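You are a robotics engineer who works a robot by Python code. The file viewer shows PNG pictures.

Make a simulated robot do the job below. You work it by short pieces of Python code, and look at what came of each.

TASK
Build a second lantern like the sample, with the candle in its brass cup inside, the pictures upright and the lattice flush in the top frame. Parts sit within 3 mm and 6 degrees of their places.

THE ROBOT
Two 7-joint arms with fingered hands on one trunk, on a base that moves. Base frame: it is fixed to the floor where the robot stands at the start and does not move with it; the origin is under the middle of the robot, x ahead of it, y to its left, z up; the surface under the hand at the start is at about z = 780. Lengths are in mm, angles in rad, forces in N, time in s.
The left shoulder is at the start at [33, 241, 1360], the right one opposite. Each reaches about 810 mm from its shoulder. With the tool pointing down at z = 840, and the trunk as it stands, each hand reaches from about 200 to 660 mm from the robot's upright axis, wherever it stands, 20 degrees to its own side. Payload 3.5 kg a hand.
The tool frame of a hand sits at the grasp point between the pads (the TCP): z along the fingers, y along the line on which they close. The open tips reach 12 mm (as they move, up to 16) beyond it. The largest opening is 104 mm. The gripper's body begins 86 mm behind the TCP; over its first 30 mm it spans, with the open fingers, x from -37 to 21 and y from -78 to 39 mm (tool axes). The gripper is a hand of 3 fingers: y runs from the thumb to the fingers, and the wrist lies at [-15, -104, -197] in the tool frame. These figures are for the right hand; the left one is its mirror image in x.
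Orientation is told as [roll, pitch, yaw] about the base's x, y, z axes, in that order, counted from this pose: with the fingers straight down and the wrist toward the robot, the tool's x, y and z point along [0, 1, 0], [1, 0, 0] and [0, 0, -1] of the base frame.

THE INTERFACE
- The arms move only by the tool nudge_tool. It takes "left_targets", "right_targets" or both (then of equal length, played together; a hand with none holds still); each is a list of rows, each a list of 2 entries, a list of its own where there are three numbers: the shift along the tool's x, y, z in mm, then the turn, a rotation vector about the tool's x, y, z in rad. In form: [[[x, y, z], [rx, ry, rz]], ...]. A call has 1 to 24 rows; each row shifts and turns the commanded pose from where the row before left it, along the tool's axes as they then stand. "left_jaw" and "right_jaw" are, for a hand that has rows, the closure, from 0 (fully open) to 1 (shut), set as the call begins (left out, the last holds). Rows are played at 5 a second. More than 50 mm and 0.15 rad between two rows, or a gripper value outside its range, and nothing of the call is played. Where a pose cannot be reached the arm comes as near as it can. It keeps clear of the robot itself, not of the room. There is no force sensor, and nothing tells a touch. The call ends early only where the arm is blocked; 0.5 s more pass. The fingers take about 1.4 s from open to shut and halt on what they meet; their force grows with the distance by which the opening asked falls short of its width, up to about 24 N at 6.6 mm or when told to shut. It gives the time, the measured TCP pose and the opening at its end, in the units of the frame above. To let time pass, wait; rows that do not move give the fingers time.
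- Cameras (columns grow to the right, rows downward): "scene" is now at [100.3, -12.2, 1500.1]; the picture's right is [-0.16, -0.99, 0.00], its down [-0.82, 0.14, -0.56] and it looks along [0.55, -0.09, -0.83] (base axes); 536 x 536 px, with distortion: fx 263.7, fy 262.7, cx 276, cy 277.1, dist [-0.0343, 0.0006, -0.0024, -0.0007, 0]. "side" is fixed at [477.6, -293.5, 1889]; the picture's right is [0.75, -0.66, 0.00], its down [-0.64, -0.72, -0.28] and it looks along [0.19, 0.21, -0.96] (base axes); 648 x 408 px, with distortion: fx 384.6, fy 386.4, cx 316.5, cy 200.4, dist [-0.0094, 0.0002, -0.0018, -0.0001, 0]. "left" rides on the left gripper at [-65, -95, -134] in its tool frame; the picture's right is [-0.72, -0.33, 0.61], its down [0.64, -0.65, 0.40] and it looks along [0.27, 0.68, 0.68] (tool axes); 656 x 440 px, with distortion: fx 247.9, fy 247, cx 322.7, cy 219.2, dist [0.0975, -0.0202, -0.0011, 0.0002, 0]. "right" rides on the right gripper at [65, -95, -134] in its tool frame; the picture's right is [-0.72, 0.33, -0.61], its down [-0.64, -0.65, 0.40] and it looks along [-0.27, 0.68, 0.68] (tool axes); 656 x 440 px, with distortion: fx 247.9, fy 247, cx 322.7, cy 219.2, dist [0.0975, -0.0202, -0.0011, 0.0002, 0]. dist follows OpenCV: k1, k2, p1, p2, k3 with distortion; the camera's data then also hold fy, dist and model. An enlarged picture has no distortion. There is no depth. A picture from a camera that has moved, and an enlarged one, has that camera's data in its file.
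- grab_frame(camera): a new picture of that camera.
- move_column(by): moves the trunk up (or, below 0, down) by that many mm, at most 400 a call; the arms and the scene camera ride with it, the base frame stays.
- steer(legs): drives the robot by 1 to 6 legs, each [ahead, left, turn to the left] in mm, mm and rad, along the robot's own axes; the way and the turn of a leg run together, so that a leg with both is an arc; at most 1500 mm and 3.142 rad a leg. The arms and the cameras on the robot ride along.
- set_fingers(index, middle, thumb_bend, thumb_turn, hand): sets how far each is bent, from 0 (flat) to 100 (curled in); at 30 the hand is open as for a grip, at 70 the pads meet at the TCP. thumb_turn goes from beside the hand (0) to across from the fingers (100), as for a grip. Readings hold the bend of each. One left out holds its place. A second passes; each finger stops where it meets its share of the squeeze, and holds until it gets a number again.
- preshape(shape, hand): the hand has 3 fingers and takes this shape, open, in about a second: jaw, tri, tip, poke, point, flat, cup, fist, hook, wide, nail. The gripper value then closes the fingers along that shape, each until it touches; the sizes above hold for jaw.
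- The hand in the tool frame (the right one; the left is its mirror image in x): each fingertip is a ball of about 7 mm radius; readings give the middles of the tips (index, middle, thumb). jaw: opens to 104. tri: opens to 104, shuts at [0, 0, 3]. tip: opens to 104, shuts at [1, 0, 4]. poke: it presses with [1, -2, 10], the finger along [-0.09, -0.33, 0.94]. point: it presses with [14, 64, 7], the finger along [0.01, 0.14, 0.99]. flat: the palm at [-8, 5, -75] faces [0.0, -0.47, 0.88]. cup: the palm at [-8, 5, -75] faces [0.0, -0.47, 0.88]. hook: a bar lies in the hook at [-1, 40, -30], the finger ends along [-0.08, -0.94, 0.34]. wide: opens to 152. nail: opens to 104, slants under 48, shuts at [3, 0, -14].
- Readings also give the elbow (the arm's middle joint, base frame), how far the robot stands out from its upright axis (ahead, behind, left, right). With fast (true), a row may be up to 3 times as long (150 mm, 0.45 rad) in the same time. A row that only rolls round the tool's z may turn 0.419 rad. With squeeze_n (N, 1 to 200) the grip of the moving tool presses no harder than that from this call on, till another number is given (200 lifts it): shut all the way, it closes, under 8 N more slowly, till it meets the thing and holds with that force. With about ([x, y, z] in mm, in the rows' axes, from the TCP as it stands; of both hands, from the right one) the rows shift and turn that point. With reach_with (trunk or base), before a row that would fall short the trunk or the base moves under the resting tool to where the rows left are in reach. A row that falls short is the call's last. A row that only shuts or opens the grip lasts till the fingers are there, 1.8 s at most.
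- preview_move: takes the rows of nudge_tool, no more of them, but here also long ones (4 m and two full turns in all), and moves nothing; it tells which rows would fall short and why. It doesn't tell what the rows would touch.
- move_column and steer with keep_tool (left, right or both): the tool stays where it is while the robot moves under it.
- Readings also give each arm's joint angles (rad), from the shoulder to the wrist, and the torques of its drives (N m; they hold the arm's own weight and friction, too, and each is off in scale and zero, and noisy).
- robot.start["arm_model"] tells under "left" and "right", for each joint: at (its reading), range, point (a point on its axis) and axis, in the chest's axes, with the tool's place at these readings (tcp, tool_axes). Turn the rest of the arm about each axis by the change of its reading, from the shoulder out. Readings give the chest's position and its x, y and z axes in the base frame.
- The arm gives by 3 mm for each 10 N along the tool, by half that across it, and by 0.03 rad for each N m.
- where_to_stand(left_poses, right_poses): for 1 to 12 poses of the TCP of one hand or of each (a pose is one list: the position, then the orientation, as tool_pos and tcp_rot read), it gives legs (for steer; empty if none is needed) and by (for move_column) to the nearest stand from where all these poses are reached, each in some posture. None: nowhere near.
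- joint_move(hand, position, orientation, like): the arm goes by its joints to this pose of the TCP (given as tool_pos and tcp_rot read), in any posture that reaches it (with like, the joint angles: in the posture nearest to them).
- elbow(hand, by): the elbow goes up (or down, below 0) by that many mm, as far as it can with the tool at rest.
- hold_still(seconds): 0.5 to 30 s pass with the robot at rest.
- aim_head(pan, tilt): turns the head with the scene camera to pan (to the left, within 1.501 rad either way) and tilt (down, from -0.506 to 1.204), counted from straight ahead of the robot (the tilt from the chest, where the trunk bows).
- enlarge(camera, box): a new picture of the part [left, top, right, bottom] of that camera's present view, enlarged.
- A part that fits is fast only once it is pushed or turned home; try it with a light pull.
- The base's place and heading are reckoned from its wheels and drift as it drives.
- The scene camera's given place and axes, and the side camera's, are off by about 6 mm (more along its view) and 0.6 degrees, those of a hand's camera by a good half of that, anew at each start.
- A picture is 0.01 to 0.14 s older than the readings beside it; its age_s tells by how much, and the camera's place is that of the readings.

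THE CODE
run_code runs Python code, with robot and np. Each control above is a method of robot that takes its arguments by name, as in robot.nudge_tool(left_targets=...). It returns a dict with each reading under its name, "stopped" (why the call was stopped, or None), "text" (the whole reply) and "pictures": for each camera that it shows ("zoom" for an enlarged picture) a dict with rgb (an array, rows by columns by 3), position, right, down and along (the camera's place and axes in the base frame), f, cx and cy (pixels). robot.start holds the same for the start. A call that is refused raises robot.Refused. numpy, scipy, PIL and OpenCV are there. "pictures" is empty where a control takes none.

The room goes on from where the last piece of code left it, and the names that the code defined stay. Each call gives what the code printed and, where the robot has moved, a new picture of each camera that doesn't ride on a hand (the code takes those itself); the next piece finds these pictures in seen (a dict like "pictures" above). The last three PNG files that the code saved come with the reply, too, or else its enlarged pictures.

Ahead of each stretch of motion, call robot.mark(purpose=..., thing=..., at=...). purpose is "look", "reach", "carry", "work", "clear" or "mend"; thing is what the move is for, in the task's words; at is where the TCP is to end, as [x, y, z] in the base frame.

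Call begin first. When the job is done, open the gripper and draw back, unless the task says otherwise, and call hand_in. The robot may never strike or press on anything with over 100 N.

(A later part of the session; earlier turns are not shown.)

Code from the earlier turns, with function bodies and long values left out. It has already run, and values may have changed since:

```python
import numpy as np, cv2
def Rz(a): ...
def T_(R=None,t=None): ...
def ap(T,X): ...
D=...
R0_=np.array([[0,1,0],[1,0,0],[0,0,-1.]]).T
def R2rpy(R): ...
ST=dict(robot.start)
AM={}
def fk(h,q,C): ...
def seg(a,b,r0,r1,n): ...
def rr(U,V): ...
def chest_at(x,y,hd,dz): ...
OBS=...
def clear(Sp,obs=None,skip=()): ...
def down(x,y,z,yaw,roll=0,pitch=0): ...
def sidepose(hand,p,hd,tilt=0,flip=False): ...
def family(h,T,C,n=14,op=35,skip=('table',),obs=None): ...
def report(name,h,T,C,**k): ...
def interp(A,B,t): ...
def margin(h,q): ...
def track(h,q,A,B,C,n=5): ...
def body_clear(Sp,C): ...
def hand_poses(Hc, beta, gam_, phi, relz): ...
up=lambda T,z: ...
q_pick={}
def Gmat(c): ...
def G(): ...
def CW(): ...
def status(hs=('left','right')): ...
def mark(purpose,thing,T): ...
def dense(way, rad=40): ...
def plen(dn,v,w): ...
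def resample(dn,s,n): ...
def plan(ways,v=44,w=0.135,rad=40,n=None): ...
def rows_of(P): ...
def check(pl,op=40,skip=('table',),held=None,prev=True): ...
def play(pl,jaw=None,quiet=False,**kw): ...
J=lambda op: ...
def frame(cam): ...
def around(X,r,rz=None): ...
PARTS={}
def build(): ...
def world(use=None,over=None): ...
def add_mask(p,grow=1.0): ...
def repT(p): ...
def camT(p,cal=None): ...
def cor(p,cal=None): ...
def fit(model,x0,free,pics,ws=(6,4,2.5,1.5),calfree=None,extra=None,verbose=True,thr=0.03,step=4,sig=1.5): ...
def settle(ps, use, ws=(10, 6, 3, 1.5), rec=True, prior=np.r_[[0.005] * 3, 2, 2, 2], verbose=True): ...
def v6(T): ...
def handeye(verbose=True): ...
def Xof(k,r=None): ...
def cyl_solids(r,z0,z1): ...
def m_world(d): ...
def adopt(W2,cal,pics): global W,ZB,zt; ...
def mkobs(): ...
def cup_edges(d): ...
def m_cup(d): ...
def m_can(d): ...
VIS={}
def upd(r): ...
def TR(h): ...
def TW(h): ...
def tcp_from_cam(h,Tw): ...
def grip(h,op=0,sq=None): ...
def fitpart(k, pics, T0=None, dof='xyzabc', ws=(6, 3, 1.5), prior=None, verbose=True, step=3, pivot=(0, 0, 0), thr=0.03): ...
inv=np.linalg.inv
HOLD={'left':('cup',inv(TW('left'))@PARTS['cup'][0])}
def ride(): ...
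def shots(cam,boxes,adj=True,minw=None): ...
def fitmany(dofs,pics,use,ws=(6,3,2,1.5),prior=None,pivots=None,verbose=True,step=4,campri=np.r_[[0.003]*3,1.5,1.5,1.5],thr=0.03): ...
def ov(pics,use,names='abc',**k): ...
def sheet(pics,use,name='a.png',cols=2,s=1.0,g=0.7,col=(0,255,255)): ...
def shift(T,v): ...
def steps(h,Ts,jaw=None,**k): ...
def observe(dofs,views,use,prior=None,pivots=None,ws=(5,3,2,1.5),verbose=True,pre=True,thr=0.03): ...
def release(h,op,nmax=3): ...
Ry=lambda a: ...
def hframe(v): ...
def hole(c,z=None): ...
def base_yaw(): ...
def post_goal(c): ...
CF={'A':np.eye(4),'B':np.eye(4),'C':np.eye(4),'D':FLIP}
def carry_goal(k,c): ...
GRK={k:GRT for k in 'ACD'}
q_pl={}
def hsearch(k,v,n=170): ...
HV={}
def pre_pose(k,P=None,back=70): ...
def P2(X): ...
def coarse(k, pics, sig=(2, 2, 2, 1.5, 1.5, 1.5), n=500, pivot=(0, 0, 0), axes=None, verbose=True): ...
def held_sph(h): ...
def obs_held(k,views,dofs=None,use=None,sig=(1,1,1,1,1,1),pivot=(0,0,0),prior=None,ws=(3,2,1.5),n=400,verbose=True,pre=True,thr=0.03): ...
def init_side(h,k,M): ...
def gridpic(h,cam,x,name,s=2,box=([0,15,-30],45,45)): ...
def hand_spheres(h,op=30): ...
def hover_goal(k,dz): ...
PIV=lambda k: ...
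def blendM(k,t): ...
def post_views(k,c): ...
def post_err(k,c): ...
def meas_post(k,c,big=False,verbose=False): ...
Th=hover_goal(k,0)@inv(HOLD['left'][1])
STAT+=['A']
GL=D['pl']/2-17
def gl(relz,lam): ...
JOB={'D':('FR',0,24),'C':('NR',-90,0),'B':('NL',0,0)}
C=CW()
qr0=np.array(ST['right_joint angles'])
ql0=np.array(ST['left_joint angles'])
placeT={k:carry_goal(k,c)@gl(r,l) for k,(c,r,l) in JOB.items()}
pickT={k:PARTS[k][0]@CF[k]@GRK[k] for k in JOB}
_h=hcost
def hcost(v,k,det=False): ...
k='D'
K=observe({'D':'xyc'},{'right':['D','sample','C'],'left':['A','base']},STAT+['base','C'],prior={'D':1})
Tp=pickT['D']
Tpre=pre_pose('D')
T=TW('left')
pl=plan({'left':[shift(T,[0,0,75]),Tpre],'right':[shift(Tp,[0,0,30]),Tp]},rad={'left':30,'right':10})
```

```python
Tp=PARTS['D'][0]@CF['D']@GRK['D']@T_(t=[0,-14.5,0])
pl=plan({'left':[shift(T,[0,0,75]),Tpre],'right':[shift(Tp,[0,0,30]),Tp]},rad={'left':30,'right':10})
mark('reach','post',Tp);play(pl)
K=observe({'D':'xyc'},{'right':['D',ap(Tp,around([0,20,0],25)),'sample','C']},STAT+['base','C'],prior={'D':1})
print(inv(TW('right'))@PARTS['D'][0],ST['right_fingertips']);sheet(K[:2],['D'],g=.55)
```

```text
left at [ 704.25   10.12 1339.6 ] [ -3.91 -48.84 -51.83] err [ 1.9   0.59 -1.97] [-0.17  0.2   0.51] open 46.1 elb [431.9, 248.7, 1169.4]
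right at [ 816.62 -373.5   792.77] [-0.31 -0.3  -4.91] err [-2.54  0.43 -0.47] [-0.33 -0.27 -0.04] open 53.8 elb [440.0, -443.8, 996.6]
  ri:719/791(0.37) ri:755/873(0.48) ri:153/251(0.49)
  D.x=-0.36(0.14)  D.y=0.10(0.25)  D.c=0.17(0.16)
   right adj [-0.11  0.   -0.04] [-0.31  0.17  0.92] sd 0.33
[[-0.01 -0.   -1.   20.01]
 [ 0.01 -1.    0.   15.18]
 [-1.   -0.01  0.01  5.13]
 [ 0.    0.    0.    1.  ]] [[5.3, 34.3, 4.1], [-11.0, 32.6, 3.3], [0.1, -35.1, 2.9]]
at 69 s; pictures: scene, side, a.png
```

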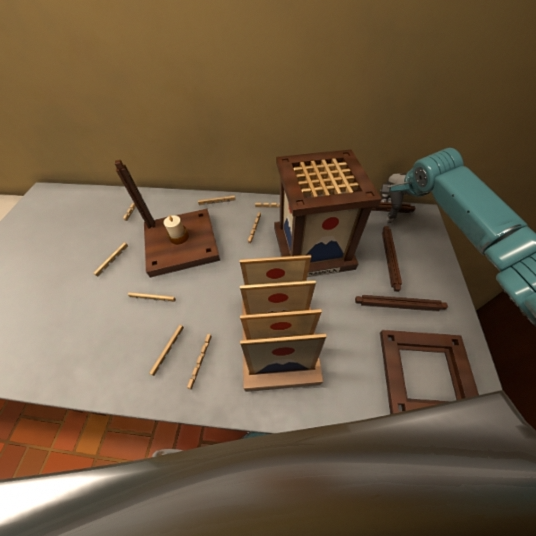

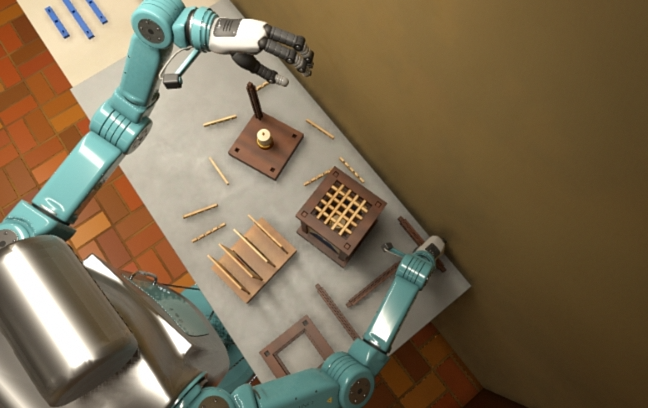

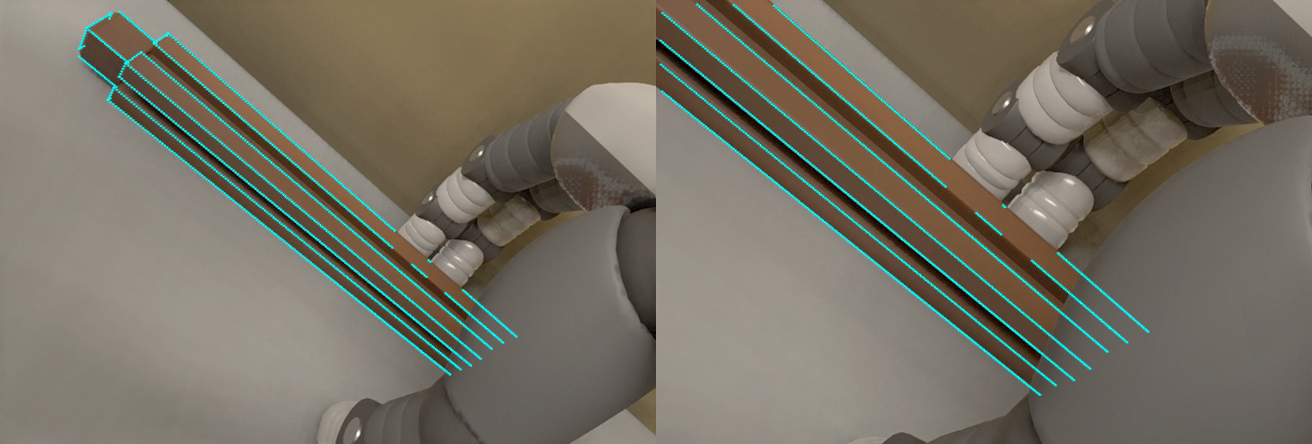

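```python
Tv=TW('right')
grip('right',20,200)
def lock(h,**k):
    r=upd(robot.set_fingers(hand=h,**k));print(h,ST[h+'_fingertips'],ST[h+'_bend'],ST[h+'_opening'],'t',ST['time_s'])
lock('right',index=74,middle=74,thumb_bend=74)
VIS['right']=Tv
init_side('right','D',inv(GRK['D'])@inv(CF['D']))
K=obs_held('D',{'right':['D',ap(Tv,around([0,0,0],25)),'sample','C']},use=STAT+['C'],sig=(1,1.5,1.5,1,1,2),n=800,pre=False,prior={'D':1})
print(HOLD['right'][1]);sheet(K[:2],['D'],g=.55)
```

```text
right opening 19.6 tips [[5.7, 14.3, 2.6], [-10.2, 15.7, 3.5], [0.2, -14.9, 1.8]] bend [65.0, 64.0, 62.0, 100.0] t 70.9
right [[5.5, 9.1, 2.5], [-7.1, 8.2, 1.5], [1.1, -19.0, 5.4]] [70.0, 71.0, 70.0, 100.0] 13.8 t 71.8
  coarse D [-0.41 -0.13  0.47  2.    0.93  5.62] score 0.249 from 0.160
  ri:555/600(0.54) ri:573/606(0.41) ri:90/245(0.28)
  D.x=0.04(0.21)  D.y=0.15(0.45)  D.z=2.18(0.46)  D.a=0.40(0.49)  D.b=-2.07(0.22)  D.c=0.56(0.32)
   right adj [-0.15  0.01 -0.08] [ 0.65 -1.57 -1.75] sd 0.43
[[ 0.01  0.03 -1.   18.76]
 [-0.14 -0.99 -0.03 -4.61]
 [-0.99  0.14 -0.01  6.67]
 [ 0.    0.    0.    1.  ]]
at 72 s; pictures: scene, side, a.png
```

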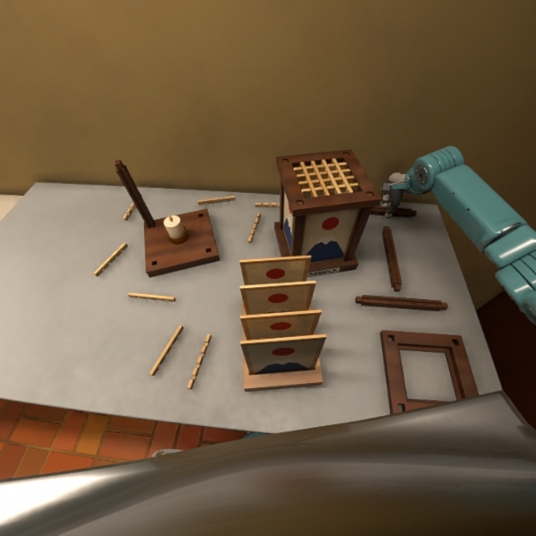

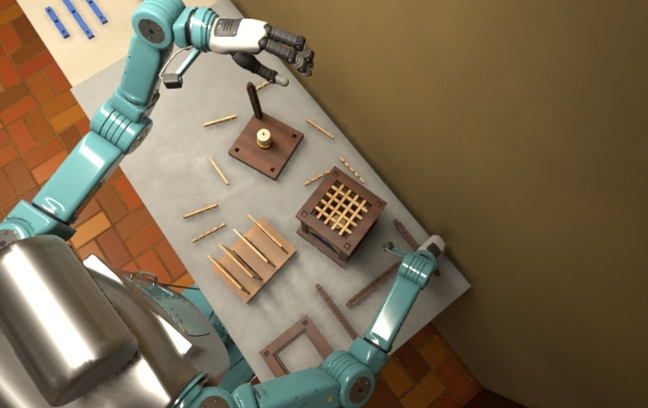

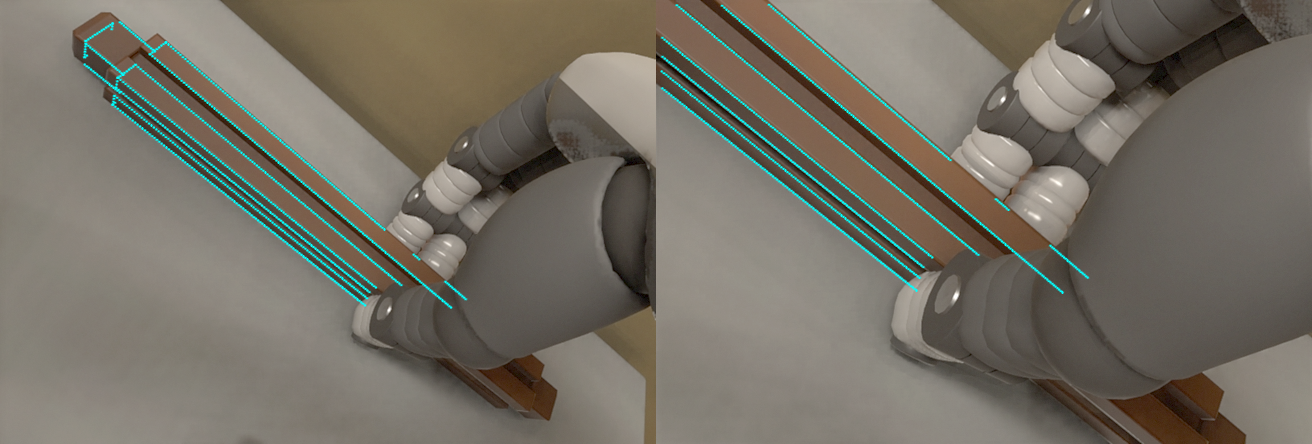

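```python
k='D';T=TW('right')
Tho=hframe(HV[k])@inv(CF[k])@inv(HOLD['right'][1]);print(Tho[:3,3],np.degrees(R2rpy(Tho[:3,:3])))
mid=interp(T,Tho,0.3);mid[:3,3]=[760,-370,1130]
pl=plan({'right':[shift(T,[-12,-10,120]),mid,Tho]},rad=70)
check(pl,op=18,held={'right':held_sph('right')})
def hand_gap(pl,h='right',op=46):
    o='left' if h=='right' else 'right';B=hand_spheres(o,op);B[:,:3]=ap(TW(o),B[:,:3]);g=[]
    for T in pl[h][-6:]:
        A=np.r_[held_sph(h),hand_spheres(h,18)];A[:,:3]=ap(T,A[:,:3]);g.append(round((np.linalg.norm(A[:,None,:3]-B[None,:,:3],axis=2)-A[:,None,3]-B[None,:,3]).min()))
    print('gap to other hand',g)
hand_gap(pl)
```

```text
[ 699.05 -119.42 1243.49] [ 65.93 -47.21 -56.26]
right 16 rows; clear (15.5, 'wall', 19, 0) held (33.0, 'sample', 0, 4) ikerr 0.0 margin 0.26 elbow z 1005 [ 1.26  0.35 -0.86  2.18 -0.51 -1.7   1.52]
every row is in reach
gap to other hand [195, 154, 113, 75, 44, 30]
at 72 s; pictures: scene, side
```

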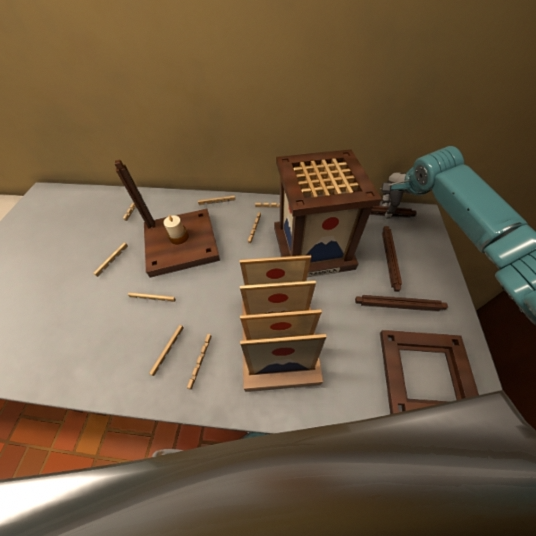

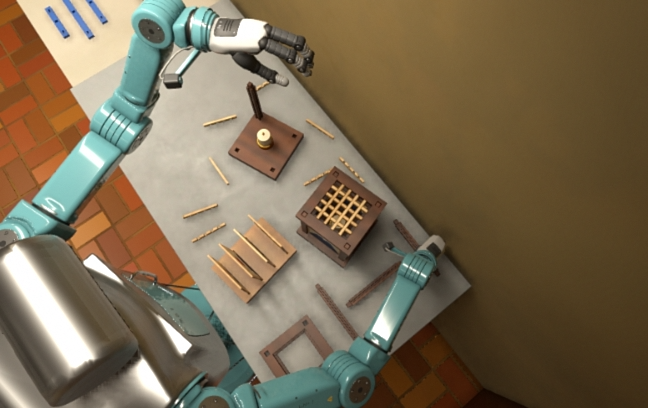

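```python
mark('carry','post',Tho);play(pl)
def meas_ho(k,big=True):
    ride();K=[]
    for cam,b in {'left':[k,'sample'],'right':[k,'sample','base'],'side':[k]}.items(): K+=shots(cam,[Xof(x) for x in b])
    for p in K:
        if p['cam'] in AM: VIS[p['cam']]=tcp_from_cam(p['cam'],camT(p))
    ride();h=[h for h in HOLD][0];pv=ap(inv(HOLD[h][1]),[0,0,3])
    if big: coarse(k,K,sig=(1.5,1.5,2,3,3,4),pivot=pv,n=1500)
    coarse(k,K,sig=(1,1,1.5,1,1,2),pivot=pv,n=600)
    fitmany({k:'xyzabc'},K,STAT+['base'],ws=(5,3,2,1.5),prior={k:2},pivots={k:pv},campri=np.r_[[0.002]*3,1,1,1])
    print('in left tool\n',(inv(TW('left'))@PARTS[k][0]@CF[k]@T_(t=[0,0,GL]))[:3])
    sheet([[p for p in K if p['cam']==c][0] for c in ('left','right','side')],[k]);return K
K=meas_ho(k);print(HOLD['right'][1],ST['right_fingertips'])
```

```text
right at [ 700.53 -117.91 1242.45] [ 65.88 -47.12 -56.24] err [ 1.48  1.52 -1.04] [ 0.06  0.08 -0.02] open 13.4 elb [496.3, -338.6, 1036.7]
  coarse D [ 0.4   0.73 -2.79 -1.99  1.23 -3.46] score 0.309 from 0.202
  coarse D [ 0.06 -0.03 -0.23 -0.03  0.03  0.28] score 0.311 from 0.309
  le:664/692(0.44) le:401/401(0.15) ri:629/651(0.22) si:914/941(0.19)
  D.x=-0.18(0.12)  D.y=-0.19(0.15)  D.z=0.80(0.31)  D.a=-0.05(0.06)  D.b=-0.34(0.11)  D.c=-0.38(0.10)
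   left adj [ 0.04  0.07 -0.06] [-1.19 -0.4  -0.73] sd 0.56
   right adj [0.05 0.06 0.01] [ 0.08 -0.86  0.58] sd 0.46
in left tool
 [[ -0.89  -0.16   0.42 -31.03]
 [ -0.12   0.99   0.12  -5.46]
 [ -0.43   0.05  -0.9   63.65]]
[[ 0.03  0.06 -1.   21.96]
 [-0.09 -0.99 -0.07 -5.28]
 [-1.    0.09 -0.03  6.15]
 [ 0.    0.    0.    1.  ]] [[7.1, 8.1, 1.9], [-5.8, 7.1, 1.4], [1.1, -20.0, 4.6]]
at 76 s; pictures: scene, side, a.png
```

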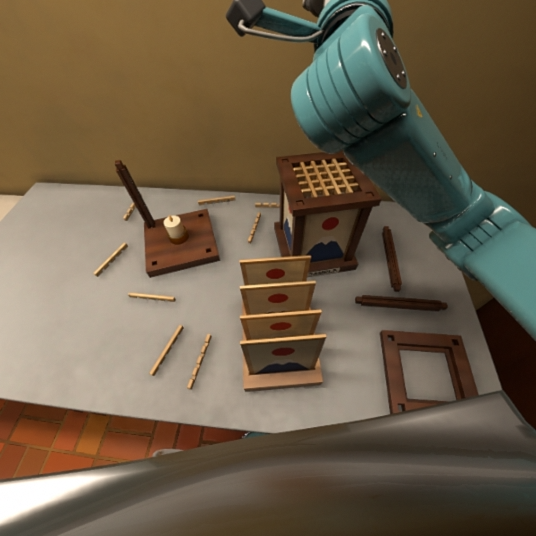

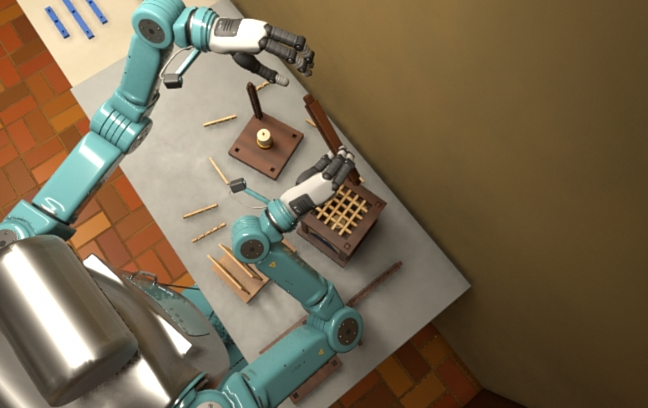

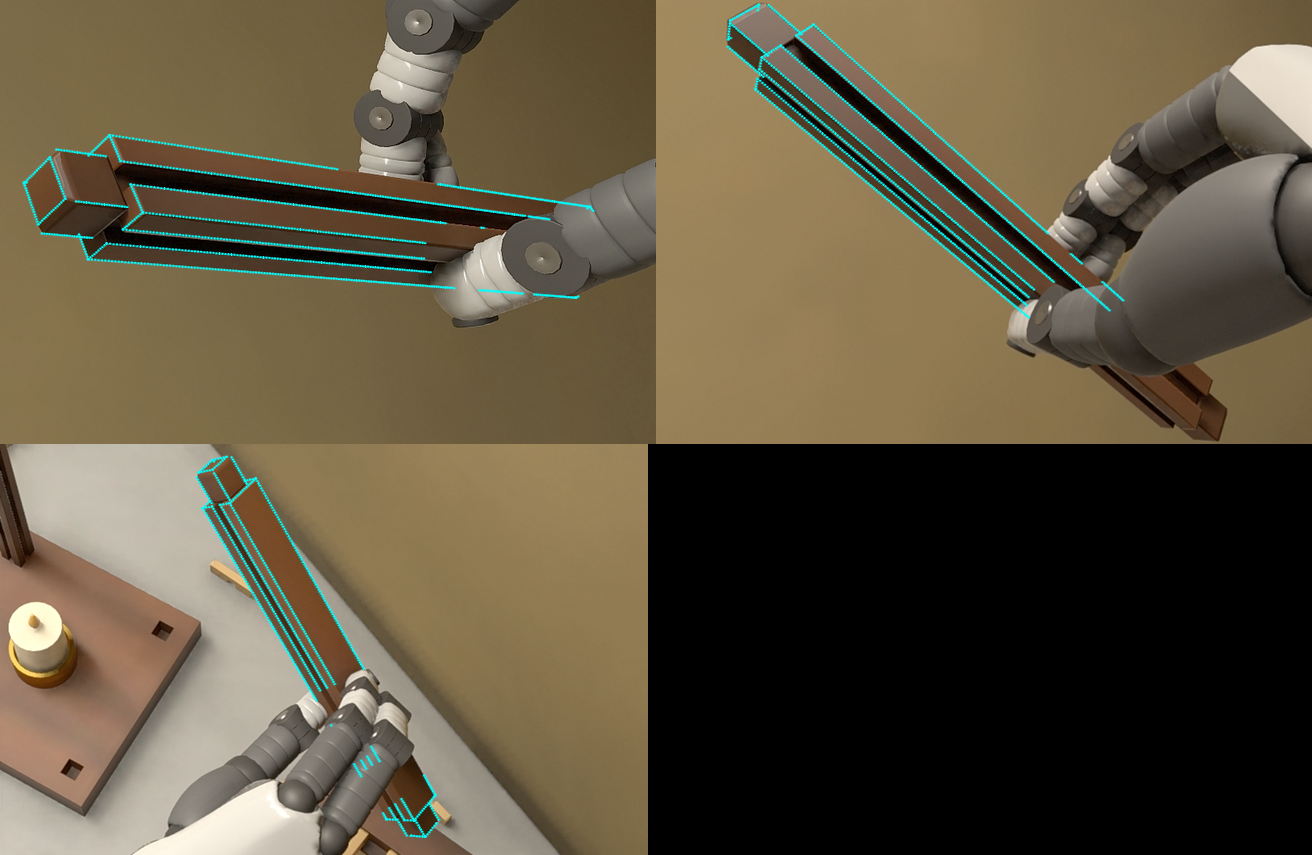

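```python
def take(k):
    P=PARTS[k][0]@CF[k];Tg=P@gl(*JOB[k][1:])
    pl=plan({'left':[pre_pose(k,P,42),Tg]},v=20,rad=12)
    mark('reach','post',Tg);play(pl)
    K=meas_ho(k,False);return K
K=take(k)
M=inv(TW('left'))@PARTS[k][0]@CF[k]@T_(t=[0,0,GL]);e=M[:3,3]-[-3,-1,3.5];print('offset',e)
```

```text
left at [ 706.12  -42.6  1300.32] [ -5.85 -45.63 -50.97] err [ 1.31 -0.97  0.86] [ 0.02 -0.09 -0.37] open 46.1 elb [434.9, 238.0, 1158.3]
  coarse D [-0.51 -0.5   0.08  0.05  0.04 -0.23] score 0.318 from 0.298
  le:601/676(0.42) le:453/454(0.16) ri:610/630(0.22) si:935/962(0.20)
  D.x=0.09(0.12)  D.y=-0.24(0.16)  D.z=0.60(0.33)  D.a=0.05(0.06)  D.b=-0.20(0.12)  D.c=-0.14(0.11)
   left adj [ 0.03 -0.04 -0.06] [-0.37 -0.48  0.28] sd 0.53
   right adj [0.03 0.07 0.01] [ 0.36 -0.2   0.98] sd 0.48
in left tool
 [[-0.9  -0.17  0.4  -4.03]
 [-0.16  0.98  0.07 -2.11]
 [-0.4   0.   -0.92  5.2 ]]
offset [-1.03 -1.11  1.7 ]
at 77 s; pictures: scene, side, a.png
```

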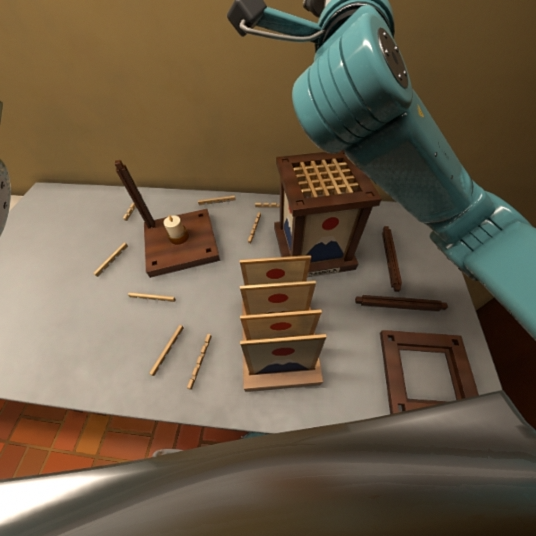

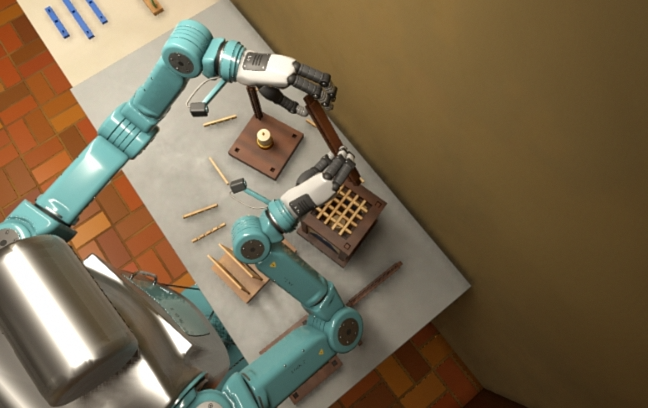

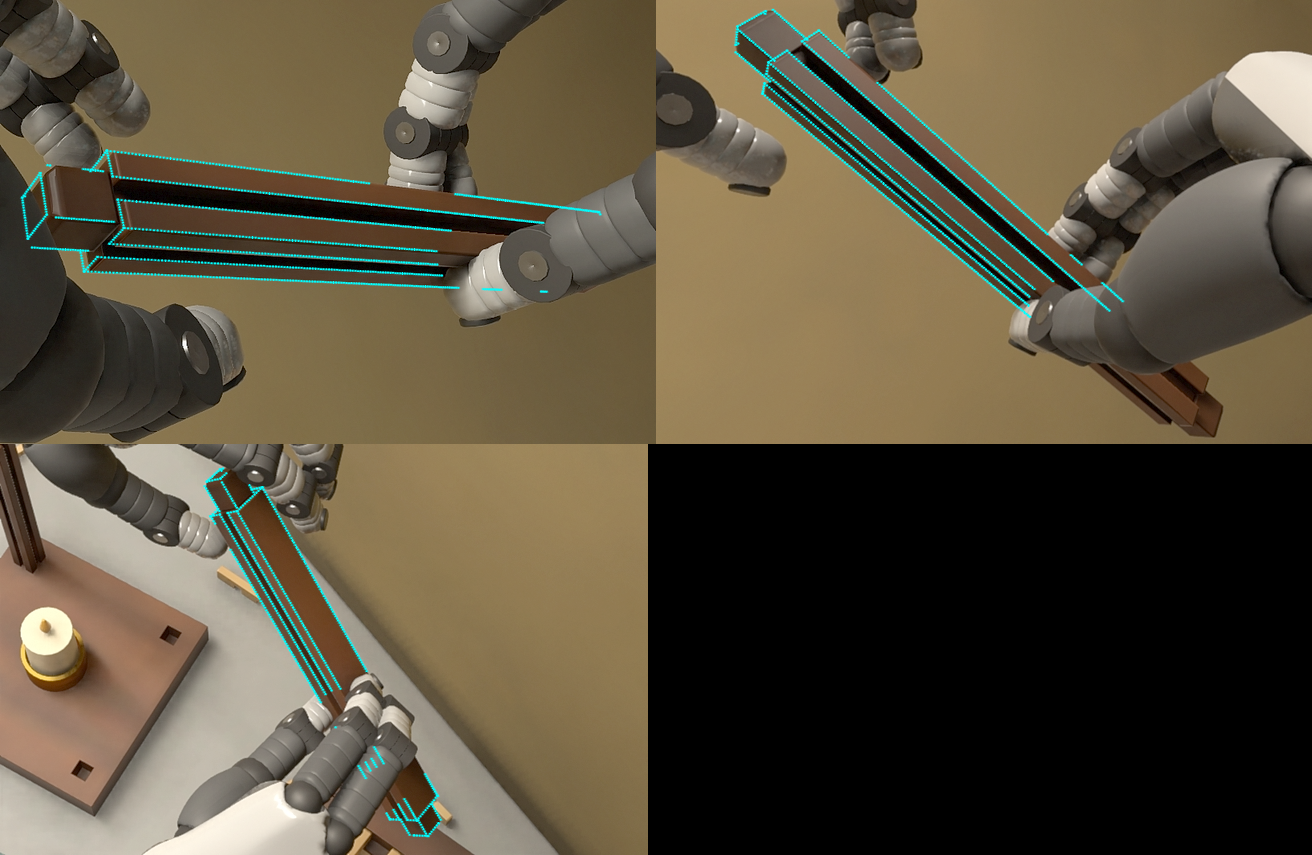

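```python
lock('left',index=69,thumb_bend=69)
K=meas_ho(k,False)
Tg=TW('left');pp=shots('left',[ap(Tg,around([0,0,0],22))])+shots('right',[ap(Tg,around([0,0,0],22))]);sheet(pp,None,'b.png',g=0.6)
```

```text
left [[-7.2, 15.8, 6.5], [10.6, 29.7, 3.6], [0.4, -10.9, 2.4]] [61.0, 52.0, 68.0, 100.0] 12.5 t 79.0
  coarse D [-0.63 -0.07  0.58 -2.94  0.84  0.91] score 0.303 from 0.190
  le:492/588(0.37) le:455/455(0.15) ri:492/521(0.20) si:876/908(0.21)
  D.x=-0.33(0.13)  D.y=-0.56(0.18)  D.z=0.67(0.35)  D.a=0.02(0.06)  D.b=-0.87(0.13)  D.c=-0.66(0.13)
   left adj [ 0.06 -0.01 -0.06] [-0.34 -0.94 -0.23] sd 0.54
   right adj [ 0.04  0.07 -0.02] [ 0.84 -0.03  0.68] sd 0.50
in left tool
 [[-0.89 -0.23  0.4  -3.32]
 [-0.19  0.97  0.13  2.54]
 [-0.41  0.03 -0.91  5.38]]
at 79 s; pictures: scene, side, a.png, b.png
```

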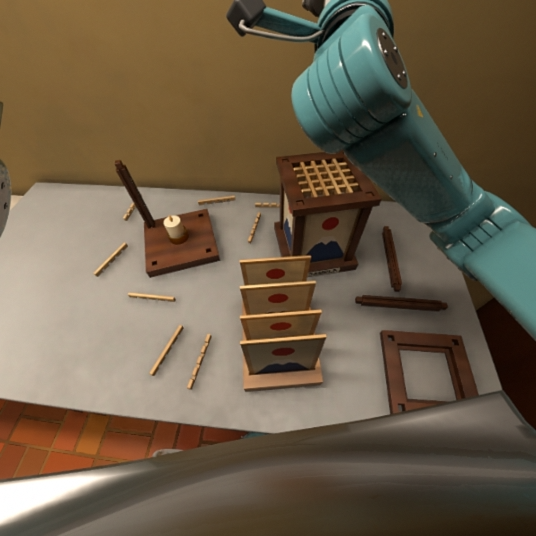

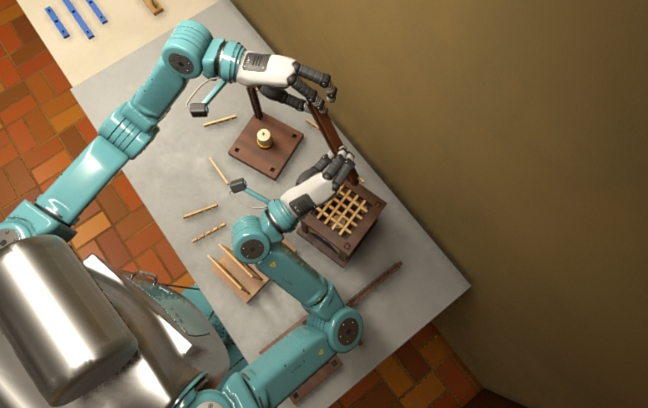

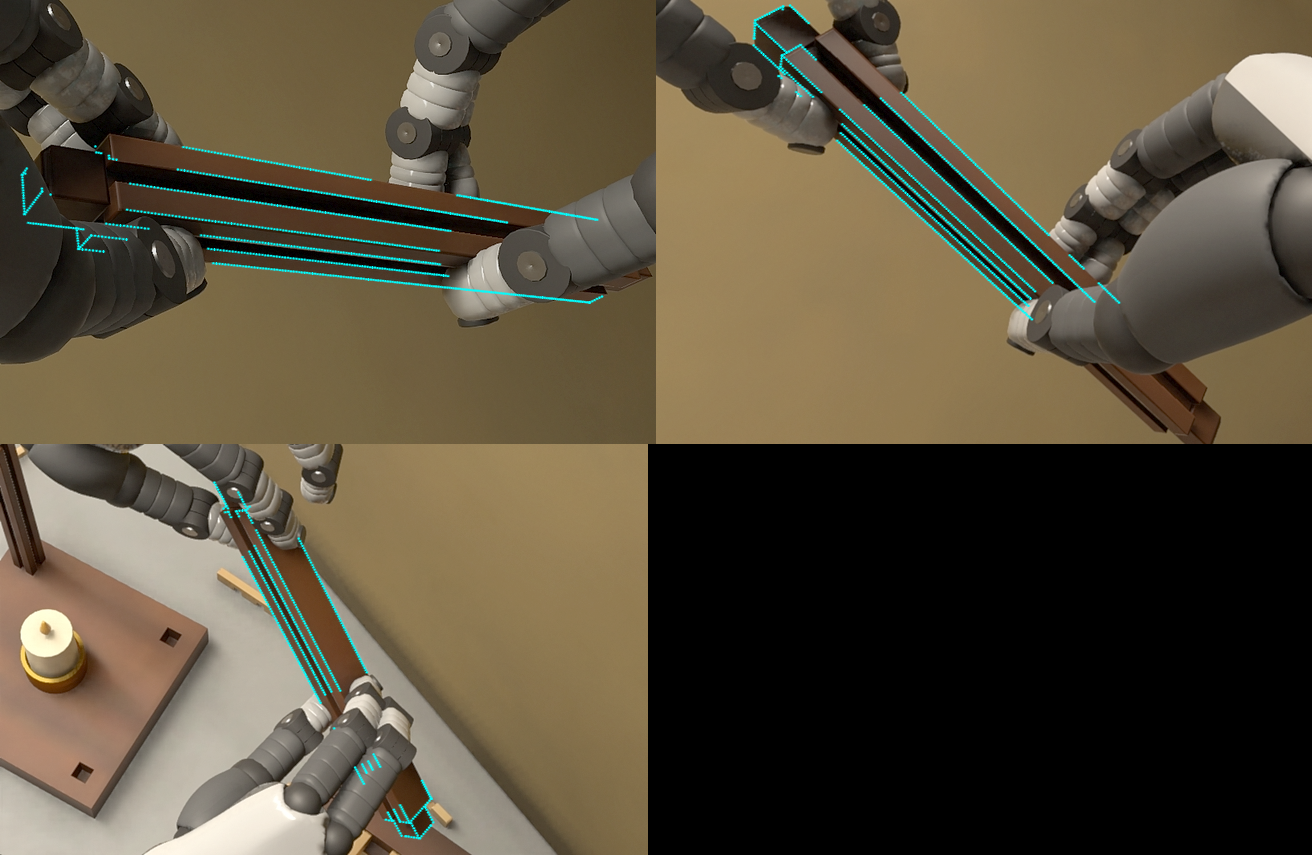

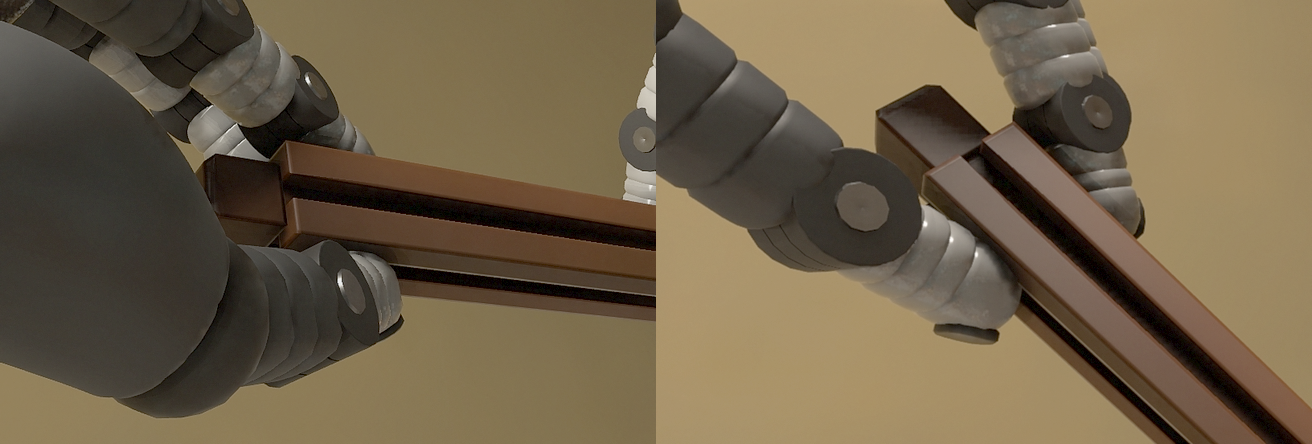

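```python
def hand_over(k):
    Ml=inv(TW('left'))@PARTS[k][0]
    mark('clear','post',TW('right')@T_(t=[0,0,-60]));release('right',50)
    HOLD.clear();HOLD['left']=(k,Ml)
    K=meas_ho(k,True);print(ST['left_fingertips']);return K
K=hand_over(k)
```

```text
right opening 51.0 tries 1 t 81.0
  coarse D [ 0.63  1.43 -0.1  -5.16 -0.17  9.42] score 0.274 from 0.151
  coarse D [ 0.1  -0.15 -0.39 -0.17  0.16  0.63] score 0.303 from 0.301
  le:602/650(0.23) le:454/454(0.20) ri:557/570(0.28) si:810/930(0.20)
  D.x=0.39(0.20)  D.y=0.30(0.29)  D.z=1.04(0.44)  D.a=-0.21(0.06)  D.b=-1.66(0.12)  D.c=-1.91(0.13)
   left adj [ 0.03  0.13 -0.01] [-0.51 -0.19  0.44] sd 0.55
   right adj [ 0.01 -0.02 -0.2 ] [ 1.84  0.07 -2.78] sd 0.53
in left tool
 [[-0.82 -0.45  0.36 -3.65]
 [-0.4   0.89  0.21  0.61]
 [-0.42  0.03 -0.91  3.66]]
[[-7.8, 14.3, 5.4], [10.6, 29.7, 3.6], [3.8, -10.5, 3.4]]
at 81 s; pictures: scene, side, a.png
```

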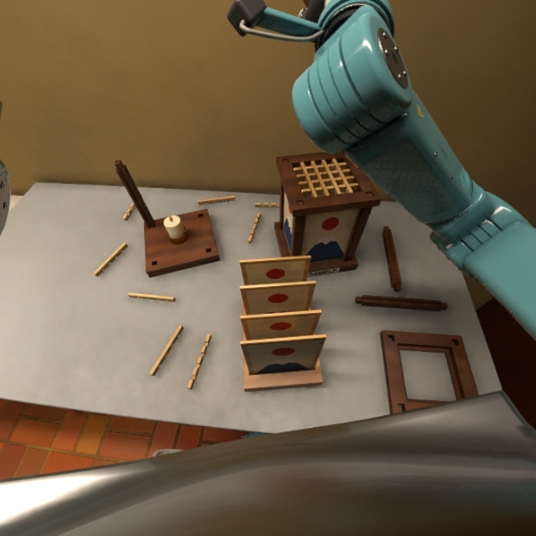

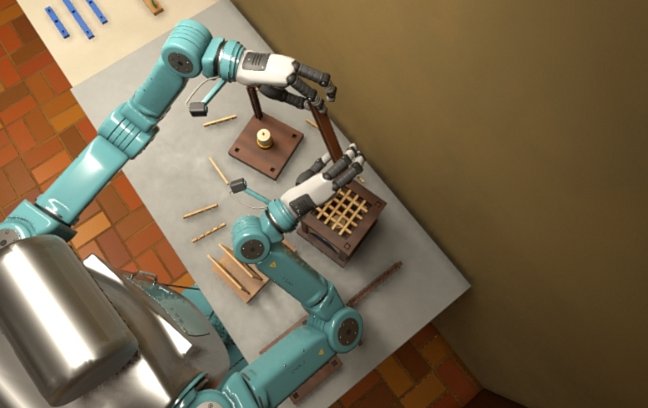

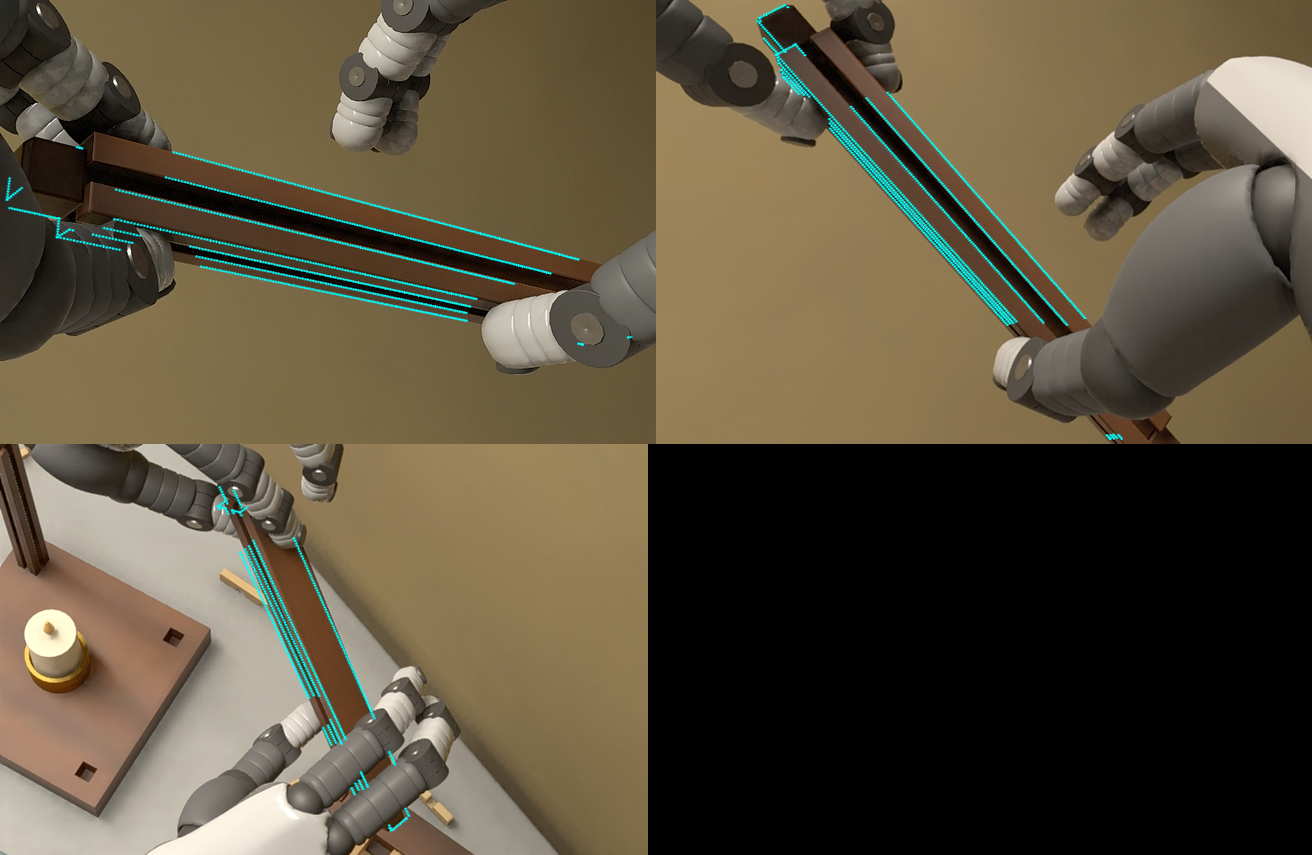

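```python
Mr=inv(TW('right'))@PARTS[k][0];A=seg(ap(Mr,[0,0,-97]),ap(Mr,[0,0,97]),9,9,40);B=hand_spheres('right',51)
print('gap to right hand',(np.linalg.norm(A[:,None,:3]-B[None,:,:3],axis=2)-A[:,None,3]-B[None,:,3]).min(), ap(Mr,[0,0,20]))
Th=hover_goal(k,D['tl']+9)@inv(HOLD['left'][1]);Tl=TW('left');Tr=TW('right');print(Th[:3,3],np.degrees(R2rpy(Th[:3,:3])))
ax=(PARTS[k][0]@CF[k])[:3,2]
hovC=shift(pickT['C'],[0,0,45])
m=interp(Tr,hovC,.7);m[:3,3]=[660,-370,1060]
pl=plan({'left':[shift(Tl,ax*25),shift(Th,[0,0,190]),Th],'right':[Tr@T_(t=[0,0,-60]),m,hovC]},rad={'left':[15,70],'right':[25,80]})
check(pl,op=45,held={'left':held_sph('left')})
def gaps(pl,n=8):
    for i in range(0,n):
        A=held_sph('left');A[:,:3]=ap(pl['left'][i],A[:,:3]);B=hand_spheres('right',50);B[:,:3]=ap(pl['right'][i],B[:,:3])
        print(i,round((np.linalg.norm(A[:,None,:3]-B[None,:,:3],axis=2)-A[:,None,3]-B[None,:,3]).min()),end='; ')
    print()
gaps(pl)
```

```text
gap to right hand 2.679542857986849 [  7.   -13.1   10.03]
[781.02 143.83 984.2 ] [ 21.87 -12.17 -47.9 ]
left 19 rows; clear (70.1, 'postFL', 28, 18) held (-1.5, 'base', 11, 18) ikerr 0.0 margin 0.52 elbow z 1073 [ 1.38  0.41 -0.94  1.25  1.05 -0.96 -0.44]
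right 19 rows; clear (51.0, 'sample', 19, 18) held - ikerr 12.2 margin 0.00 elbow z 1021 [-1.15  2.21  0.66  1.28  2.79 -0.86 -1.68]
right hand would fall short: row 4, 5, 6, 7, 8, 9, 10, 11 (row 4: joint 4 at its end (1 is at the shoulder); short by 10.0 mm and 0.052 rad; another posture of the arm reaches the last pose; with reach_with the robot looks for a place from which the rows are in reach)
0 -1; 1 12; 2 54; 3 87; 4 126; 5 170; 6 219; 7 262;
at 81 s; pictures: scene, side
```

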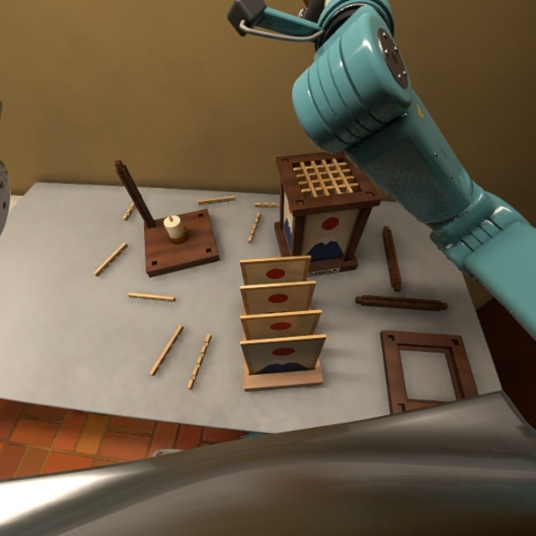

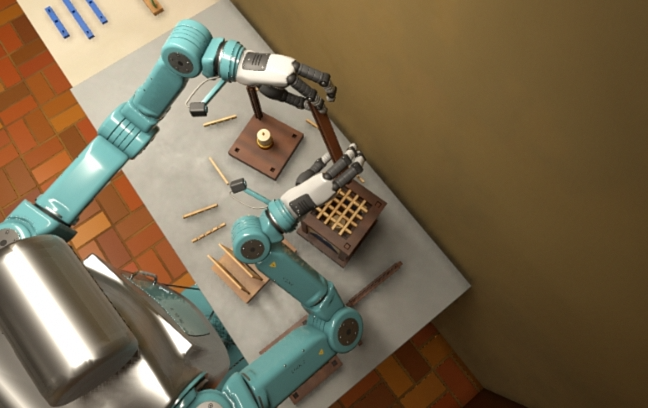

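```python
m=down(760,-330,1130,10);m2=down(690,-350,950,70)
pl=plan({'left':[shift(Tl,ax*25),shift(Th,[0,0,190]),Th],'right':[Tr@T_(t=[0,-6,-50]),m,m2,hovC]},rad={'left':[15,70],'right':[25,80,60]})
check(pl,op=45,held={'left':held_sph('left')});gaps(pl)
```

```text
left 23 rows; clear (70.1, 'postFL', 28, 22) held (-1.5, 'base', 11, 22) ikerr 0.0 margin 0.52 elbow z 1074 [ 1.38  0.41 -0.95  1.25  1.06 -0.95 -0.44]
right 23 rows; clear (51.0, 'sample', 19, 22) held - ikerr 0.0 margin 0.12 elbow z 1022 [ 0.87  0.89 -0.54  1.28  1.62 -1.45 -1.23]
every row is in reach
0 -1; 1 13; 2 42; 3 58; 4 87; 5 124; 6 164; 7 205;
at 81 s; pictures: scene, side
```

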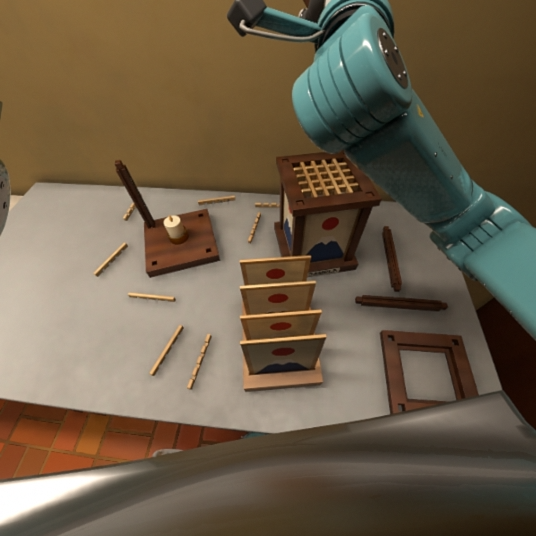

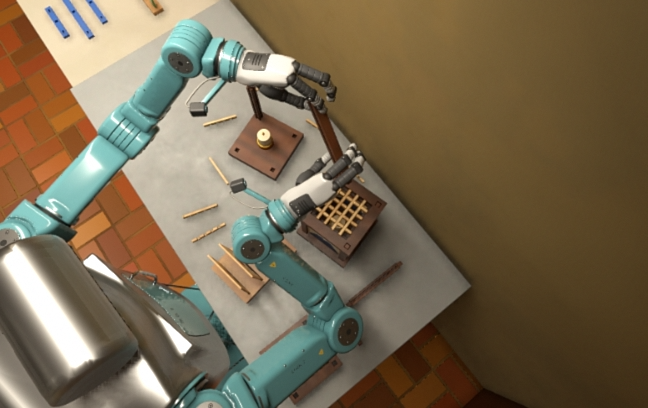

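```python
mark('carry','post',Th);play(pl)
t,r,K=meas_post(k,'FR',True);print(HOLD['left'][1]@CF[k]@T_(t=[0,0,GL]))
```

```text
left at [781.76 141.57 982.06] [ 22.16 -12.51 -47.94] err [ 0.74 -2.26 -2.14] [-0.06 -0.45  0.03] open 12.4 elb [391.0, 304.4, 1062.9]
right at [ 681.69 -346.32  834.04] [-0.07 -0.21 84.93] err [ 7.15  1.45 -4.2 ] [ 0.2  -0.09 -0.23] open 49.4 elb [411.9, -480.7, 997.5]
fit med 0.23 n 10418 [[-7.8, 14.3, 5.4], [10.6, 29.7, 3.6], [6.5, -9.6, 2.2]]
D tip-hole [ 2.57 21.03  8.14] rot err [ 7.5   0.6  -3.45] top off [ 3.78 -3.18 20.3 ]
[[-0.79 -0.54  0.28 -1.3 ]
 [-0.46  0.83  0.31  2.91]
 [-0.4   0.12 -0.91  4.16]
 [ 0.    0.    0.    1.  ]]
at 86 s; pictures: scene, side, a.png
```

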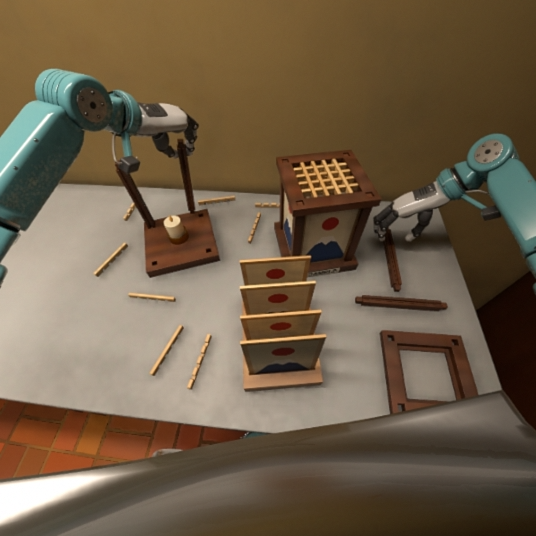

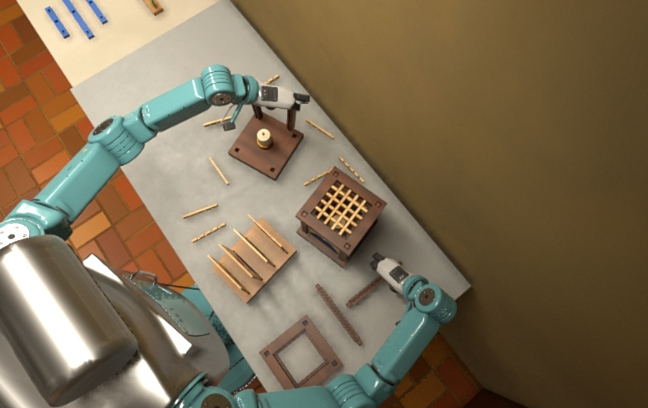

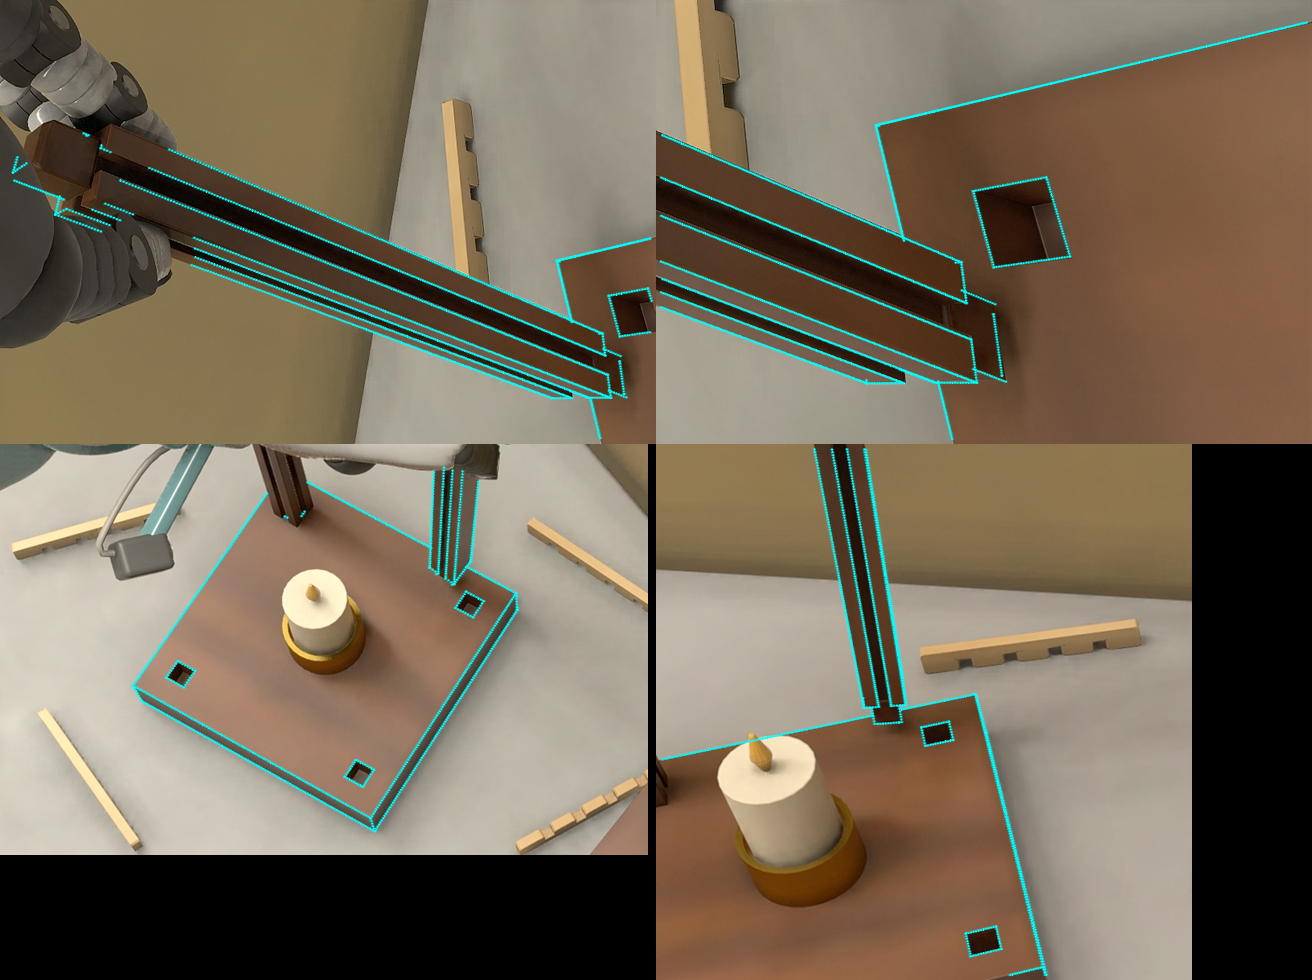

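```python
def over_hole(k,dz=3.0):
    Th=hover_goal(k,D['tl']+dz)@inv(HOLD['left'][1]);pl=plan({'left':[Th]},w=0.07,v=15);check(pl,op=18,prev=False)
    mark('carry','post',Th);play(pl)
over_hole(k)
t,r,K=meas_post(k,'FR');print(HOLD['left'][1]@CF[k]@T_(t=[0,0,GL]))
```

```text
left 3 rows; clear (68.3, 'postFL', 28, 2) held - ikerr 0.0 margin 0.80 elbow z 1047 [ 1.26  0.42 -0.83  1.3   1.01 -0.91 -0.37]
left at [776.77 144.69 978.36] [ 17.18 -18.01 -43.01] err [-0.82  0.46  1.46] [0.33 0.16 0.21] open 12.4 elb [378.8, 312.6, 1050.9]
fit med 0.23 n 10035 [[-7.8, 14.3, 5.4], [10.6, 29.7, 3.6], [6.5, -9.6, 2.2]]
D tip-hole [-0.85  2.12  4.15] rot err [0.38 0.08 0.23] top off [-0.6   0.88 17.9 ]
[[-0.79 -0.54  0.28 -1.25]
 [-0.46  0.83  0.32  2.96]
 [-0.4   0.12 -0.91  4.52]
 [ 0.    0.    0.    1.  ]]
at 87 s; pictures: scene, side, a.png
```

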